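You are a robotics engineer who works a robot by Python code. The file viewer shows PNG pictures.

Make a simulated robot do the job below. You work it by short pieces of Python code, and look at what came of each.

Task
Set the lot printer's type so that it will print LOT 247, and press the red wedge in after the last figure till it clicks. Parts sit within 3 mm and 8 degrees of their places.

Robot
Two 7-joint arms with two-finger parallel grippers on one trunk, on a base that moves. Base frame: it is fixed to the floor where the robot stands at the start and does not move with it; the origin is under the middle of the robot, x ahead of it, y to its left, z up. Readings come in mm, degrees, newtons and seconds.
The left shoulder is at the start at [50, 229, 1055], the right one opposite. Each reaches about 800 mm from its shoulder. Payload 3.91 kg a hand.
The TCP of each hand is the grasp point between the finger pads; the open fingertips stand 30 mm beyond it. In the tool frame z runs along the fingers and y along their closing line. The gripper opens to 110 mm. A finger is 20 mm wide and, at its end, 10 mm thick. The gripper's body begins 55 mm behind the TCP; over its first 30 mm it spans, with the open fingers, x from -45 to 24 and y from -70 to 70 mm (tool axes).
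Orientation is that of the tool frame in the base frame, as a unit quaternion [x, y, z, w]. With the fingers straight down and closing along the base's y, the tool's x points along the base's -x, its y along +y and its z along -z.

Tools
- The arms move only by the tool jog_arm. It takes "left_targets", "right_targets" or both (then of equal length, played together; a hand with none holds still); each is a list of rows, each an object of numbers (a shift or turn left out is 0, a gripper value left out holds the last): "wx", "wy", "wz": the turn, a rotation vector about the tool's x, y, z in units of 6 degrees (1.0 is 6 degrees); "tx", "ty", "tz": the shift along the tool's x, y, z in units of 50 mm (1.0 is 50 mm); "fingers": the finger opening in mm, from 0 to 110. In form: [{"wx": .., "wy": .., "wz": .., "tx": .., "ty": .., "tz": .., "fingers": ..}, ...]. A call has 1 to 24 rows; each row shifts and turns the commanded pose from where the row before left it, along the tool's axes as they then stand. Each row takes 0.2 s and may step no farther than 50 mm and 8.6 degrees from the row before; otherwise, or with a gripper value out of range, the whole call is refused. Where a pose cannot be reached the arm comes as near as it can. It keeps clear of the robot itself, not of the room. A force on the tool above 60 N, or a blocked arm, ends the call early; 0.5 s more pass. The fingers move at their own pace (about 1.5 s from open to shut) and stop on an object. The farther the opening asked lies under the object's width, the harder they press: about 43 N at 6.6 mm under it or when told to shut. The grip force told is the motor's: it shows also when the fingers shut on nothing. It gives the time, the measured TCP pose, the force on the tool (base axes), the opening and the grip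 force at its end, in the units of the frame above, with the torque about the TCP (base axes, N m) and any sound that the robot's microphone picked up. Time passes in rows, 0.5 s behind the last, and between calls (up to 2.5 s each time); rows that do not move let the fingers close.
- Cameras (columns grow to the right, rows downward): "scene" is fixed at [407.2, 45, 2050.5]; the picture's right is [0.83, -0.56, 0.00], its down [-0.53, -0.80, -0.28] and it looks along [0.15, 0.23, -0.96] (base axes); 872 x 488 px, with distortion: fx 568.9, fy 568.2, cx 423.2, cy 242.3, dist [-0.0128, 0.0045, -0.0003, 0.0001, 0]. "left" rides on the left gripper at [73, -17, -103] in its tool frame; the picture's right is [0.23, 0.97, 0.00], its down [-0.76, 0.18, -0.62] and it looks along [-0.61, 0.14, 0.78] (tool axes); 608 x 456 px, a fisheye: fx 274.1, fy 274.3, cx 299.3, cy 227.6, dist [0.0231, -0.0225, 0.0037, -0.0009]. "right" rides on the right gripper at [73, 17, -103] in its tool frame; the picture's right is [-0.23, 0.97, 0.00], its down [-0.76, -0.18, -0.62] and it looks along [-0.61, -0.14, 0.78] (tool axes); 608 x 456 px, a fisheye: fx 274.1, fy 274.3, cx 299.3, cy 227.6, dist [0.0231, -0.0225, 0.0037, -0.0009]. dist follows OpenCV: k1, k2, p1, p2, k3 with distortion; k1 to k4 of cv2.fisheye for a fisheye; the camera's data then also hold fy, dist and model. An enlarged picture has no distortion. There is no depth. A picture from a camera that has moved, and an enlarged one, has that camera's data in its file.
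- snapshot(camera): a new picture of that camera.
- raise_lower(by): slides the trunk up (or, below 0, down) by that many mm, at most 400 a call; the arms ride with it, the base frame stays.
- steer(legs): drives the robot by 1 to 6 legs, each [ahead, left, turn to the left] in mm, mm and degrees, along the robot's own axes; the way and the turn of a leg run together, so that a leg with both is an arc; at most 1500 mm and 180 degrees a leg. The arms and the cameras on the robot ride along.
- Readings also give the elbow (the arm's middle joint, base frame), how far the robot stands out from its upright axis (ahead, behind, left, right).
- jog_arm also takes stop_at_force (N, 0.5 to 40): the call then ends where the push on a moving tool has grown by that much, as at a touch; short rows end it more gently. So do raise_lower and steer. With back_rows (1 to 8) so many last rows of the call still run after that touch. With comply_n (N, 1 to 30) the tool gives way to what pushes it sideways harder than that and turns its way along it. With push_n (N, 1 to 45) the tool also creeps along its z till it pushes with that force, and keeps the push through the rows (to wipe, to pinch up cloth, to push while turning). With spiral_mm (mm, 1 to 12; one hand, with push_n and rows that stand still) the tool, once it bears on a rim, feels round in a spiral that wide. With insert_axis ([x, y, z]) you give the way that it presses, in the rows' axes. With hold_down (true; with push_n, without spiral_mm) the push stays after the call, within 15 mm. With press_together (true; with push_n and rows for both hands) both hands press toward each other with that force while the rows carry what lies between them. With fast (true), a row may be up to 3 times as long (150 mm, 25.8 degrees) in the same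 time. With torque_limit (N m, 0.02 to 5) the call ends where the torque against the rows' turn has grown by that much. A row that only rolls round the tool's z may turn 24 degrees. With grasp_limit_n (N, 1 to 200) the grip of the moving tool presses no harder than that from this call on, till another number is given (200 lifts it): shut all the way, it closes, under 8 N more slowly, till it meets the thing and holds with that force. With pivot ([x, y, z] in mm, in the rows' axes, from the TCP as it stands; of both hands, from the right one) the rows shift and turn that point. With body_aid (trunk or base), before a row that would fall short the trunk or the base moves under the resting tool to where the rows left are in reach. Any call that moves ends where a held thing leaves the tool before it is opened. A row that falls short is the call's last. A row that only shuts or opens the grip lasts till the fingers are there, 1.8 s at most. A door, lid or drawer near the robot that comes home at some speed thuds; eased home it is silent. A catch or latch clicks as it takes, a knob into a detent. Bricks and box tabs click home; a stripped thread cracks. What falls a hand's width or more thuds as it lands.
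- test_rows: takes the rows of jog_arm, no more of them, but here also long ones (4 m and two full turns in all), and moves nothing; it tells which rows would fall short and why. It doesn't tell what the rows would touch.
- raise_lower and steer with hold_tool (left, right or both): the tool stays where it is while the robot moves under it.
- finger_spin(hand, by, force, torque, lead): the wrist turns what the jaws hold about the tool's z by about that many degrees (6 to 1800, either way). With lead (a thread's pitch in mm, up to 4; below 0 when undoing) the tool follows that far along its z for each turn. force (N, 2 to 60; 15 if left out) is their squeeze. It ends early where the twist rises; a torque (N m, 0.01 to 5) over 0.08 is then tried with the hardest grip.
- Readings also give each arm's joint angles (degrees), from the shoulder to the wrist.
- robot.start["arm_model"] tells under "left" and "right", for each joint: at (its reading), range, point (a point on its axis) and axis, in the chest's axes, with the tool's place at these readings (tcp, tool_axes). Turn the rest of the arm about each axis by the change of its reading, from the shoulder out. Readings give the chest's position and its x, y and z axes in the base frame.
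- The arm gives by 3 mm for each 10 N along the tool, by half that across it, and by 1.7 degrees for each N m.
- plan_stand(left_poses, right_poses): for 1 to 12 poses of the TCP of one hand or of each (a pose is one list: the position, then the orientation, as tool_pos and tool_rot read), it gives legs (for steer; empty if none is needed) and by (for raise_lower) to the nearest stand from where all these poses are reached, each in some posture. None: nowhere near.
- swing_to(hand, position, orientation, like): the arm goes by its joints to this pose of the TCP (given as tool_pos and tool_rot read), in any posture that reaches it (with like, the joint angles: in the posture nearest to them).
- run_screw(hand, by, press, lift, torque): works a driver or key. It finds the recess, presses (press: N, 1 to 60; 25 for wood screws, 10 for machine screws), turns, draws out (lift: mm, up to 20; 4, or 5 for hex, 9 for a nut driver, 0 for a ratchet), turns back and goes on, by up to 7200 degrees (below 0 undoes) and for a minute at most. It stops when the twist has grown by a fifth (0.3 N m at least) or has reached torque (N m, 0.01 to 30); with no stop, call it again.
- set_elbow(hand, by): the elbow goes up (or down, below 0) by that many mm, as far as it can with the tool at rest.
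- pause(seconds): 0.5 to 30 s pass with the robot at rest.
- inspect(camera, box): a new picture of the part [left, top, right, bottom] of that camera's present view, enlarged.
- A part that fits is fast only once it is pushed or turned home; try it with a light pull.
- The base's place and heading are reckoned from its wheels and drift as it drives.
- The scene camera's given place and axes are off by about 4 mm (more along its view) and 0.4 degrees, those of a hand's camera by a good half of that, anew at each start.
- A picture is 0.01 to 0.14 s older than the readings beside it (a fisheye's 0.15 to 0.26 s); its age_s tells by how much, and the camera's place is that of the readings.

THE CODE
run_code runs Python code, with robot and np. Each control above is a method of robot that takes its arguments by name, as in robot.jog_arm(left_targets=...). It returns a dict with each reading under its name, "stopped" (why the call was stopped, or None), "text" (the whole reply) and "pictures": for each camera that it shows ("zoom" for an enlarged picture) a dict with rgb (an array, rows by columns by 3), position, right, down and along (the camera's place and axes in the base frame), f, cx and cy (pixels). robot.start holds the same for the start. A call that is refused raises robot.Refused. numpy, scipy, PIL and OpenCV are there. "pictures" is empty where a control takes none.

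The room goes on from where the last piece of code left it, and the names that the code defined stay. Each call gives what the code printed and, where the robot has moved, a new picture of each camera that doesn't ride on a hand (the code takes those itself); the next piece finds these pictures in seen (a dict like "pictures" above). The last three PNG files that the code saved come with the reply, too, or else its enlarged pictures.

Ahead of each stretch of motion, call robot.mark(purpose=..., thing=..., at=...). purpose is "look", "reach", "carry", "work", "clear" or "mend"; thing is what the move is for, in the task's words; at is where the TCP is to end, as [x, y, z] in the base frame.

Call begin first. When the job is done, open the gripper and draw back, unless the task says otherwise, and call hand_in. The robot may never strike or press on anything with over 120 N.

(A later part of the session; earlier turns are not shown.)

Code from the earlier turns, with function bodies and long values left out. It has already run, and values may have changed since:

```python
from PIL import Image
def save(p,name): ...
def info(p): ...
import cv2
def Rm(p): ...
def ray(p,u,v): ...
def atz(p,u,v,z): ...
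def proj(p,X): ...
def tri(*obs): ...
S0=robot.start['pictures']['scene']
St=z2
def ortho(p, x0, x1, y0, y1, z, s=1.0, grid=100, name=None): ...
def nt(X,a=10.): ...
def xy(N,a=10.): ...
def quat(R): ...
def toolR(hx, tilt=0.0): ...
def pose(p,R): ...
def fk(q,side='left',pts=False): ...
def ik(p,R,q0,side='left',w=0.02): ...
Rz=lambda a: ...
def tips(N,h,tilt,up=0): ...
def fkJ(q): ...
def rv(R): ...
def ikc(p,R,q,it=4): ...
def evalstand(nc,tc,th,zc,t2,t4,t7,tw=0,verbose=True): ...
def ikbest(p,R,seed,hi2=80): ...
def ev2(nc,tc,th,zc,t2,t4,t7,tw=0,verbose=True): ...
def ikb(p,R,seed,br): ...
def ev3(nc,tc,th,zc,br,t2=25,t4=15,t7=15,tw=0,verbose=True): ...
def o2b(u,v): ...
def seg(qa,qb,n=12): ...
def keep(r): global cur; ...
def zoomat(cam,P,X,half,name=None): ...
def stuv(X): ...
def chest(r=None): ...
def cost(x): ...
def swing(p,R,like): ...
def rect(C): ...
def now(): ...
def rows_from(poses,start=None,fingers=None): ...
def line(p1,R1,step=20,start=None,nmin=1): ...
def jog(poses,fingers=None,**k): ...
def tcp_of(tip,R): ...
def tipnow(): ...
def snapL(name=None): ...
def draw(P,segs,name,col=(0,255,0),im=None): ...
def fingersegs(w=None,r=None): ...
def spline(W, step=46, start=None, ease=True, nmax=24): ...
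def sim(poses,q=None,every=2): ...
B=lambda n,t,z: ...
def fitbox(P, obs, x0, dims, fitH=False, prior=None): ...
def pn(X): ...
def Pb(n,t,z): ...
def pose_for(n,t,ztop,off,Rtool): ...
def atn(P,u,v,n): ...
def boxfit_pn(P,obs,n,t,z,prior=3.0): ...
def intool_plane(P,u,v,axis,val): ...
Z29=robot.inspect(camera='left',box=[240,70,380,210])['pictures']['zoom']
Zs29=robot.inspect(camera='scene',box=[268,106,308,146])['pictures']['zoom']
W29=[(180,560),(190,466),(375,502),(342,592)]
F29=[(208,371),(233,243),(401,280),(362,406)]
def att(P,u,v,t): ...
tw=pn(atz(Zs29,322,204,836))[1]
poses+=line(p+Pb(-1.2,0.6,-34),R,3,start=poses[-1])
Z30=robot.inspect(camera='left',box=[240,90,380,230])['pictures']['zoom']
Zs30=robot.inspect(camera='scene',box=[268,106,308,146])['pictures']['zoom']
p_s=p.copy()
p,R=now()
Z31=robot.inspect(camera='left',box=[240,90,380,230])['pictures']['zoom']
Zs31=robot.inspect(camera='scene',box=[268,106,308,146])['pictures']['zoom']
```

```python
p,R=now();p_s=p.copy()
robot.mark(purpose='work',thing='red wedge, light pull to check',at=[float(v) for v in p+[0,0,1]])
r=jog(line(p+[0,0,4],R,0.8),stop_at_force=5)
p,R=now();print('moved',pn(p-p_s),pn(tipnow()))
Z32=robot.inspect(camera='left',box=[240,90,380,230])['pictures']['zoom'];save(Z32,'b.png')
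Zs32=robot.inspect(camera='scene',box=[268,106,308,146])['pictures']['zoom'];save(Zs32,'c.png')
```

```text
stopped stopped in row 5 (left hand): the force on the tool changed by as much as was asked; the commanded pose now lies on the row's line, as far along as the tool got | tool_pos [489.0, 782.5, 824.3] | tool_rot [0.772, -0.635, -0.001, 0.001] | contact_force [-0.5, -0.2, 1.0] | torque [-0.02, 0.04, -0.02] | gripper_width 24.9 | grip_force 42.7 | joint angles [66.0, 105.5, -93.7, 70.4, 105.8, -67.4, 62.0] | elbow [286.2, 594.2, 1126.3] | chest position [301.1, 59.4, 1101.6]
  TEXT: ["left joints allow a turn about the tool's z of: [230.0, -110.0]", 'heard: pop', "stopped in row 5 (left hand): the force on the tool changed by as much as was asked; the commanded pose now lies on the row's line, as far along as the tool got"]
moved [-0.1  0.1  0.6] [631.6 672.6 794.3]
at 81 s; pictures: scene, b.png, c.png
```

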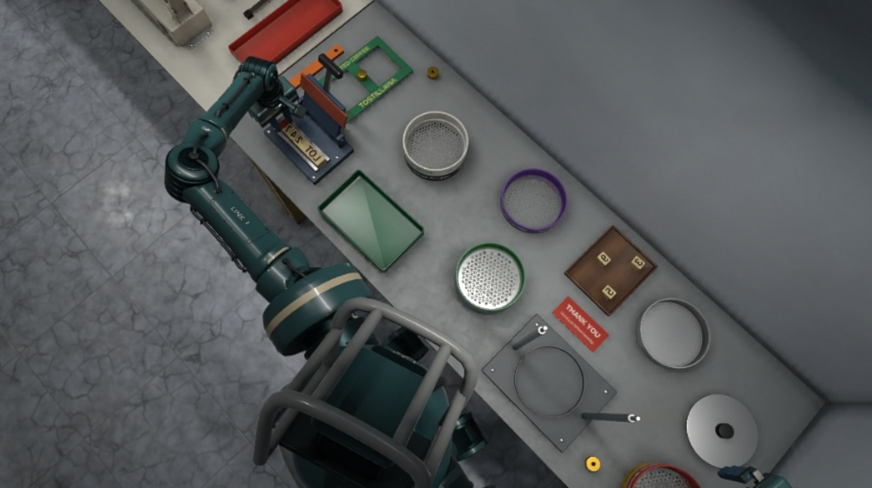

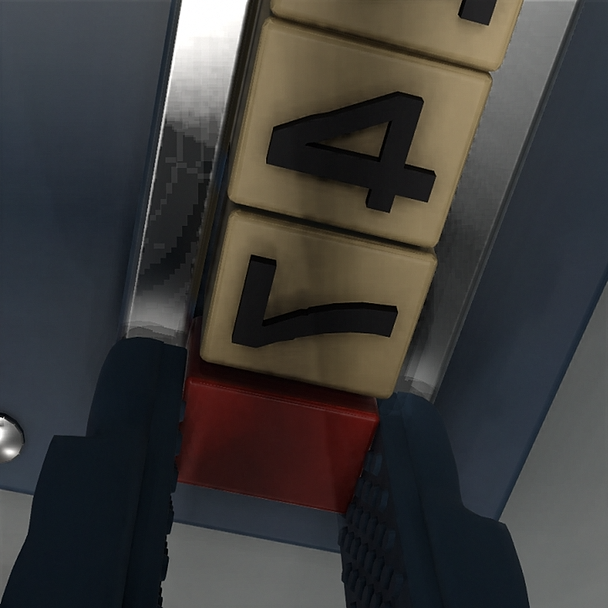

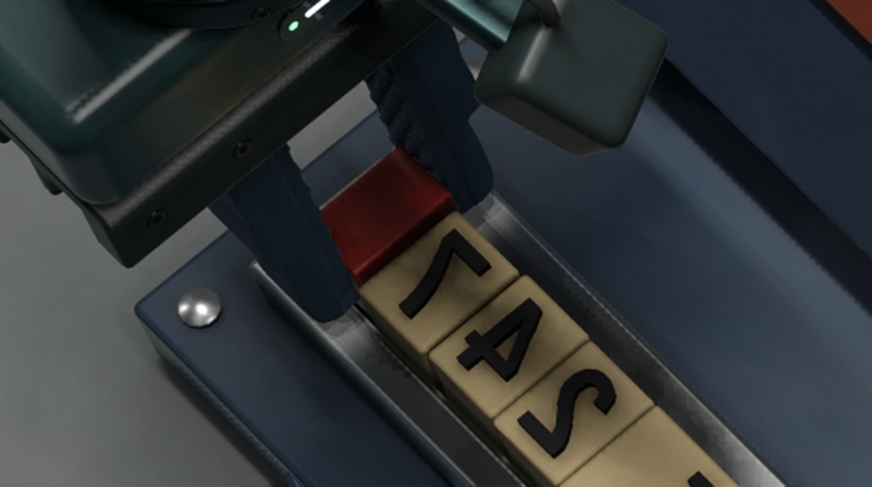

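```python
p,R=now();p_s=p.copy()
robot.mark(purpose='mend',thing='red wedge',at=[float(v) for v in p+[0,0,-0.6]])
r=jog(line(p+Pb(0,-0.4,14),R,5));print(pn(tipnow()))
Zs33=robot.inspect(camera='scene',box=[268,106,308,146])['pictures']['zoom'];save(Zs33,'a.png')
p,R=now()
tgt=Pb(631.3,672.0,793.7-7)+[0,0,30]
r=jog(line(tgt,R,2.5),stop_at_force=12);print(pn(tipnow()))
Z34=robot.inspect(camera='left',box=[240,90,380,230])['pictures']['zoom'];save(Z34,'b.png')
Zs34=robot.inspect(camera='scene',box=[268,106,308,146])['pictures']['zoom'];save(Zs34,'c.png')
```

```text
stopped None | tool_pos [488.1, 782.5, 838.2] | tool_rot [0.772, -0.635, -0.001, 0.001] | contact_force [-0.9, 0.5, 0.6] | torque [-0.01, 0.03, -0.02] | gripper_width 24.9 | grip_force 43.0 | joint angles [66.0, 106.6, -91.3, 71.3, 104.8, -69.6, 62.4] | elbow [281.5, 589.3, 1127.3] | chest position [301.2, 59.5, 1101.6]
  TEXT: ["left joints allow a turn about the tool's z of: [230.0, -110.0]"]
[630.7 672.8 808.2]
stopped stopped in row 9 (left hand): the force on the tool changed by as much as was asked; the commanded pose now lies on the row's line, as far along as the tool got | tool_pos [488.3, 782.3, 823.1] | tool_rot [0.772, -0.635, 0.0, 0.002] | contact_force [-2.1, 2.5, 2.6] | torque [-0.12, -0.1, -0.03] | gripper_width 24.9 | grip_force 43.4 | joint angles [65.5, 105.5, -93.7, 70.4, 106.3, -67.1, 61.8] | elbow [283.2, 589.8, 1126.5] | chest position [301.0, 59.4, 1101.5]
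  TEXT: ["left joints allow a turn about the tool's z of: [230.0, -110.0]", 'heard: snap', "stopped in row 9 (left hand): the force on the tool changed by as much as was asked; the commanded pose now lies on the row's line, as far along as the tool got"]
[630.9 672.5 793.1]
at 84 s; pictures: scene, a.png, b.png, c.png
```

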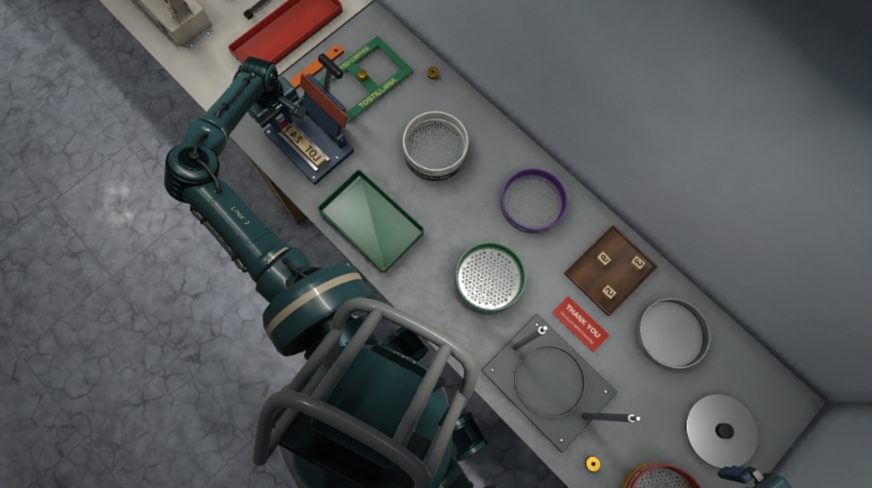

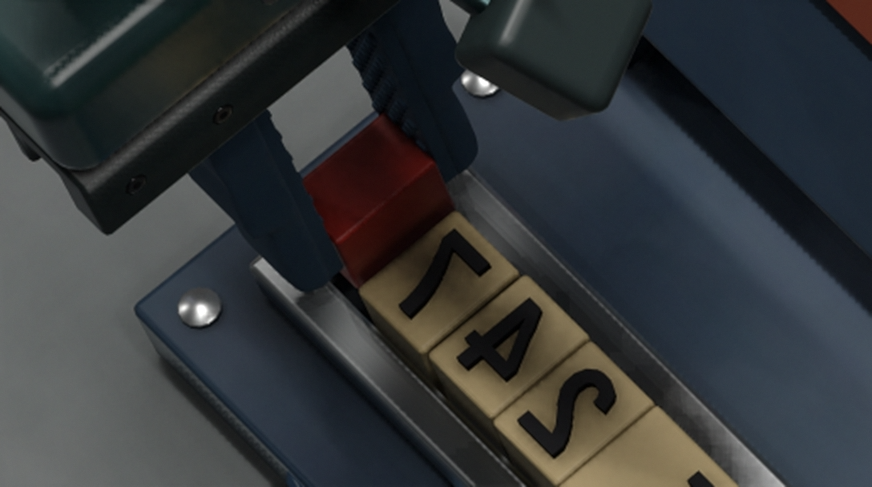

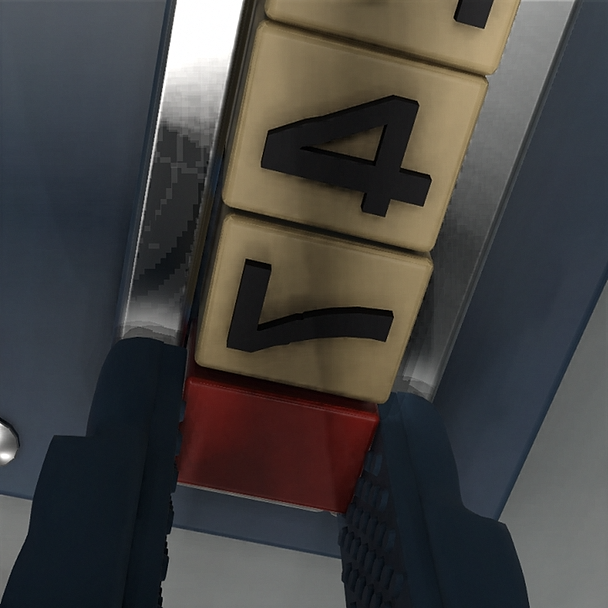

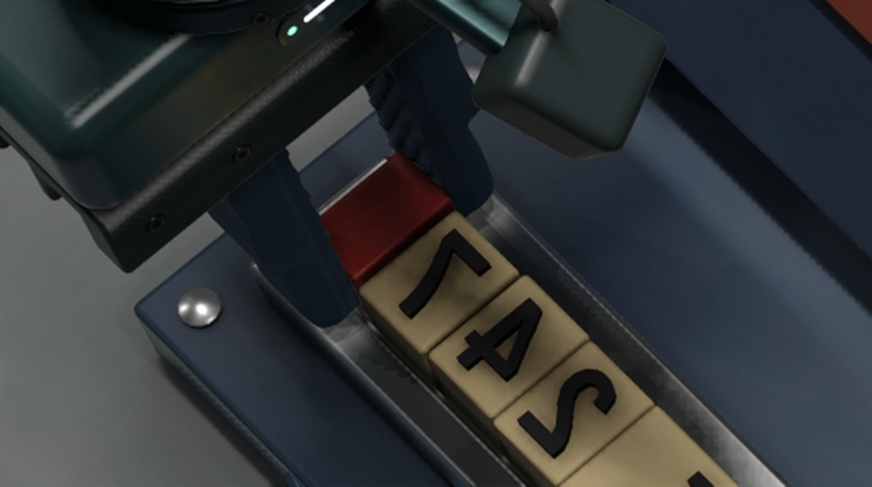

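```python
p,R=now();p_s=p.copy()
robot.mark(purpose='work',thing='red wedge, light pull to check',at=[float(v) for v in p+[0,0,0.3]])
r=jog(line(p+[0,0,2.6],R,0.2),stop_at_force=3.5)
p,R=now();print('moved',pn(p-p_s),pn(tipnow()))
Zs35=robot.inspect(camera='scene',box=[268,106,308,146])['pictures']['zoom'];save(Zs35,'c.png')
```

```text
stopped stopped in row 8 (left hand): the force on the tool changed by as much as was asked; the commanded pose now lies on the row's line, as far along as the tool got | tool_pos [488.3, 782.3, 823.1] | tool_rot [0.772, -0.635, 0.0, 0.002] | contact_force [-1.8, 1.2, 0.5] | torque [-0.06, -0.02, -0.02] | gripper_width 24.9 | grip_force 43.2 | joint angles [65.4, 105.5, -93.6, 70.5, 106.2, -67.1, 61.9] | elbow [288.1, 594.7, 1127.6] | chest position [301.0, 59.6, 1101.6]
  TEXT: ["left joints allow a turn about the tool's z of: [230.0, -110.0]", "stopped in row 8 (left hand): the force on the tool changed by as much as was asked; the commanded pose now lies on the row's line, as far along as the tool got"]
moved [0. 0. 0.] [630.9 672.5 793.1]
at 86 s; pictures: scene, c.png
```

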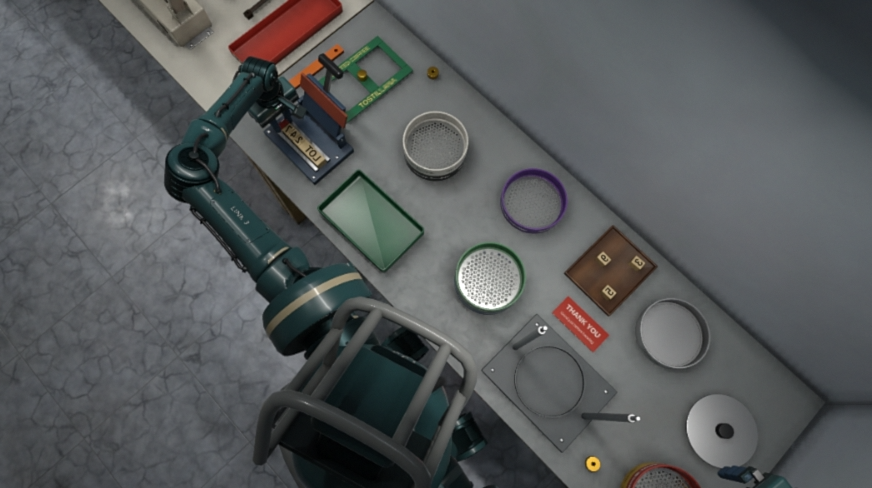

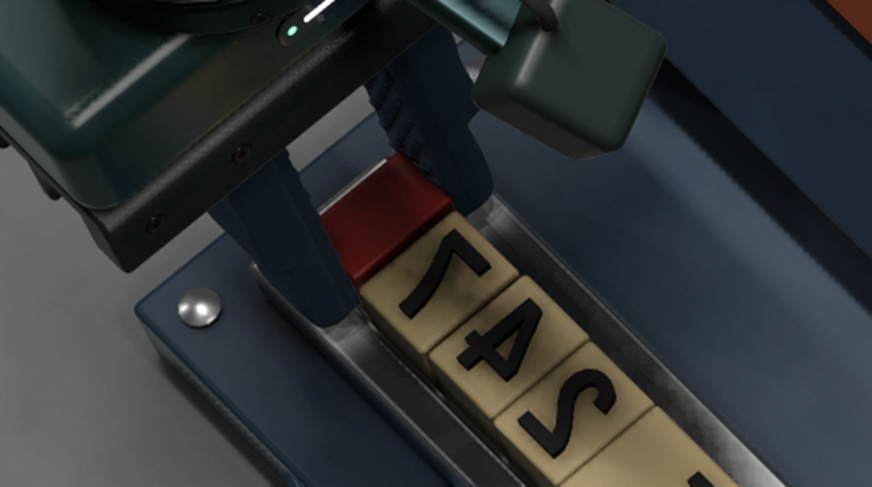

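```python
p,R=now()
path=spline([(Pb(630.5,672.5,825),101.2,0),(Pb(600,660,875),101.2,0),(Pb(530,620,925),101.2,0)],step=30)
f=[None,None]+[None if i<1 else 90 for i in range(len(path)-2)]
rows=[{'fingers':42}]+rows_from(path,None,f)
t=robot.test_rows(left_targets=rows)['text'];print(t,[pn(a+30*b[:,2]) for a,b in path])
if t.startswith('every row'):
    robot.mark(purpose='clear',thing='red wedge',at=[float(v) for v in path[-1][0]])
    r=keep(robot.jog_arm(left_targets=rows))
    Zf=robot.inspect(camera='scene',box=[262,105,342,185])['pictures']['zoom'];save(Zf,'a.png')
    im=ortho(Zf,440,560,615,825,802.5,4,0);Image.fromarray(np.vstack([im,im[:,::-1]])).save('b.png')
    Lf=snapL();Zf2=zoomat('left',Lf,Pb(630,630,800),75,'c.png')
```

```text
every row is in reach [array([630.8, 672.5, 807.7]), array([628.9, 672. , 834.2]), array([616. , 666.9, 856.7]), array([599.2, 659.6, 875.9]), array([581.3, 650.5, 893.4]), array([562.1, 639.6, 908.2]), array([541.7, 627.3, 919.9]), array([530., 620., 925.])]
stopped None | tool_pos [400.0, 709.5, 955.2] | tool_rot [0.772, -0.636, -0.003, -0.003] | contact_force [0.1, -0.1, -0.3] | torque [0.0, 0.02, -0.01] | gripper_width 90.5 | grip_force 0.1 | joint angles [67.7, 133.3, -79.1, 99.5, 103.8, -81.8, 67.2] | elbow [164.9, 526.4, 1181.2] | chest position [300.3, 59.2, 1103.5]
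  TEXT: ["left joints allow a turn about the tool's z of: [240.0, -110.0]"]
at 89 s; pictures: scene, a.png, b.png, c.png
```

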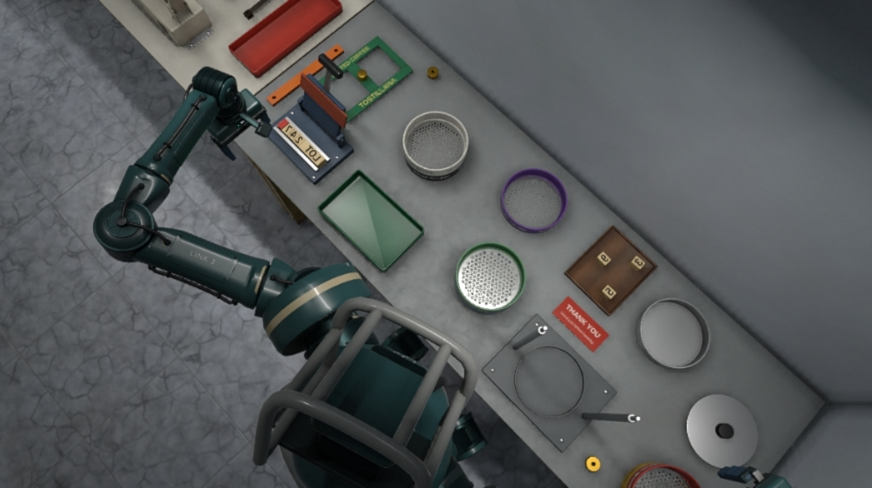

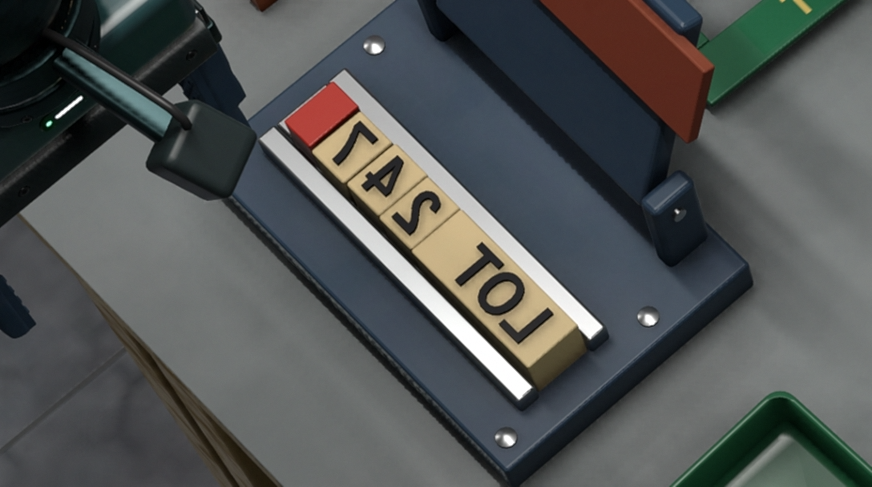

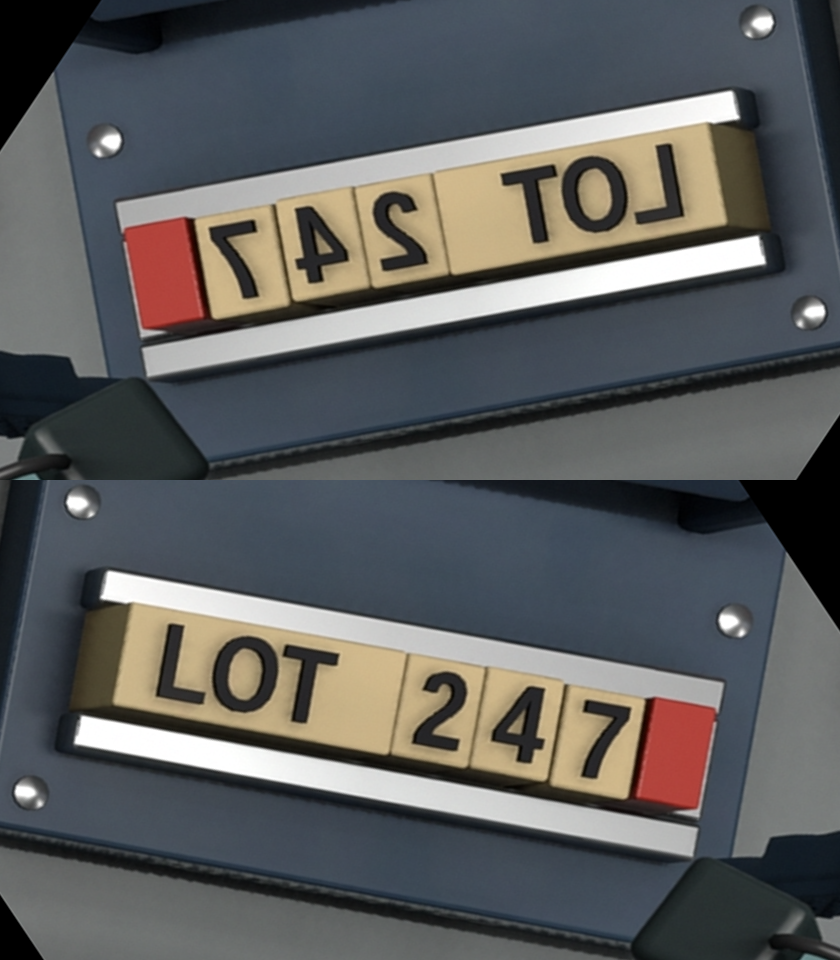

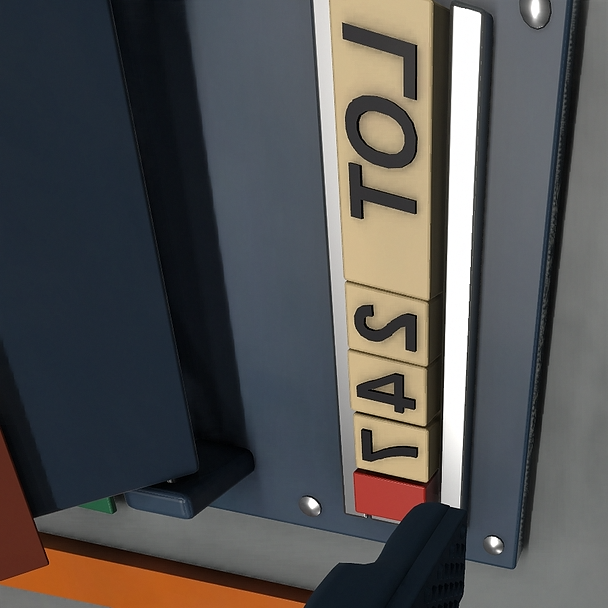

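```python
Sf=robot.snapshot(camera='scene')['pictures']['scene']
d=np.abs(cv2.GaussianBlur(Sf['rgb'].astype(float),(3,3),0)-cv2.GaussianBlur(S0['rgb'].astype(float),(3,3),0)).max(2)
Image.fromarray(np.clip(d*3,0,255).astype(np.uint8)).save('a.png')
Stf=robot.inspect(camera='scene',box=[555,215,665,325])['pictures']['zoom']
Image.fromarray(((Stf['rgb'].astype(float)+St['rgb'])/2).astype(np.uint8)).save('b.png')
```

```text
at 89 s; pictures: a.png, b.png
```

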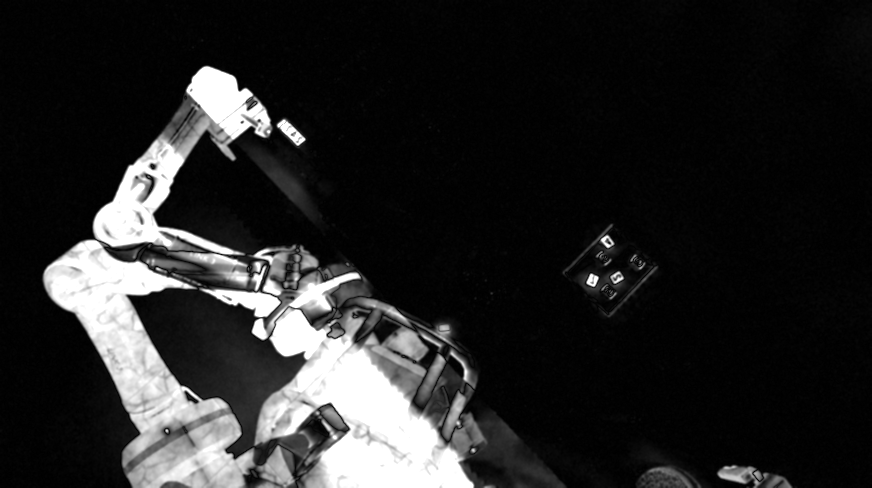

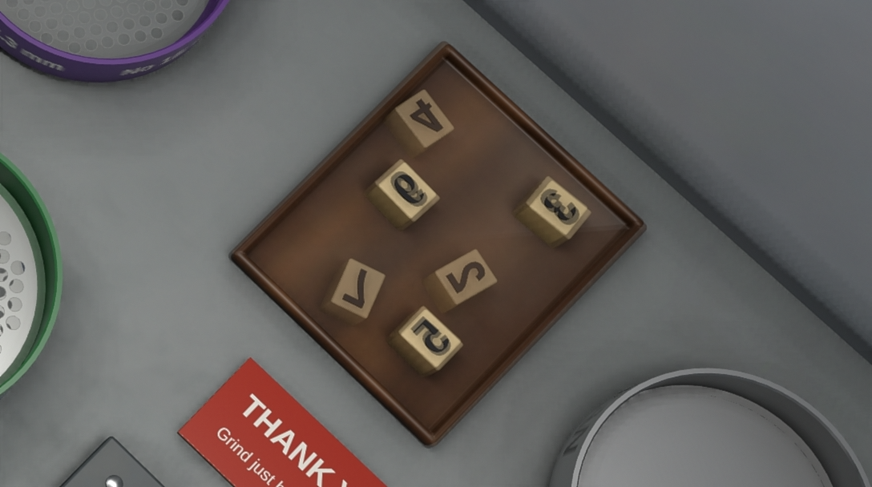

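Request:
hand_in()

```text
Handed in.
```

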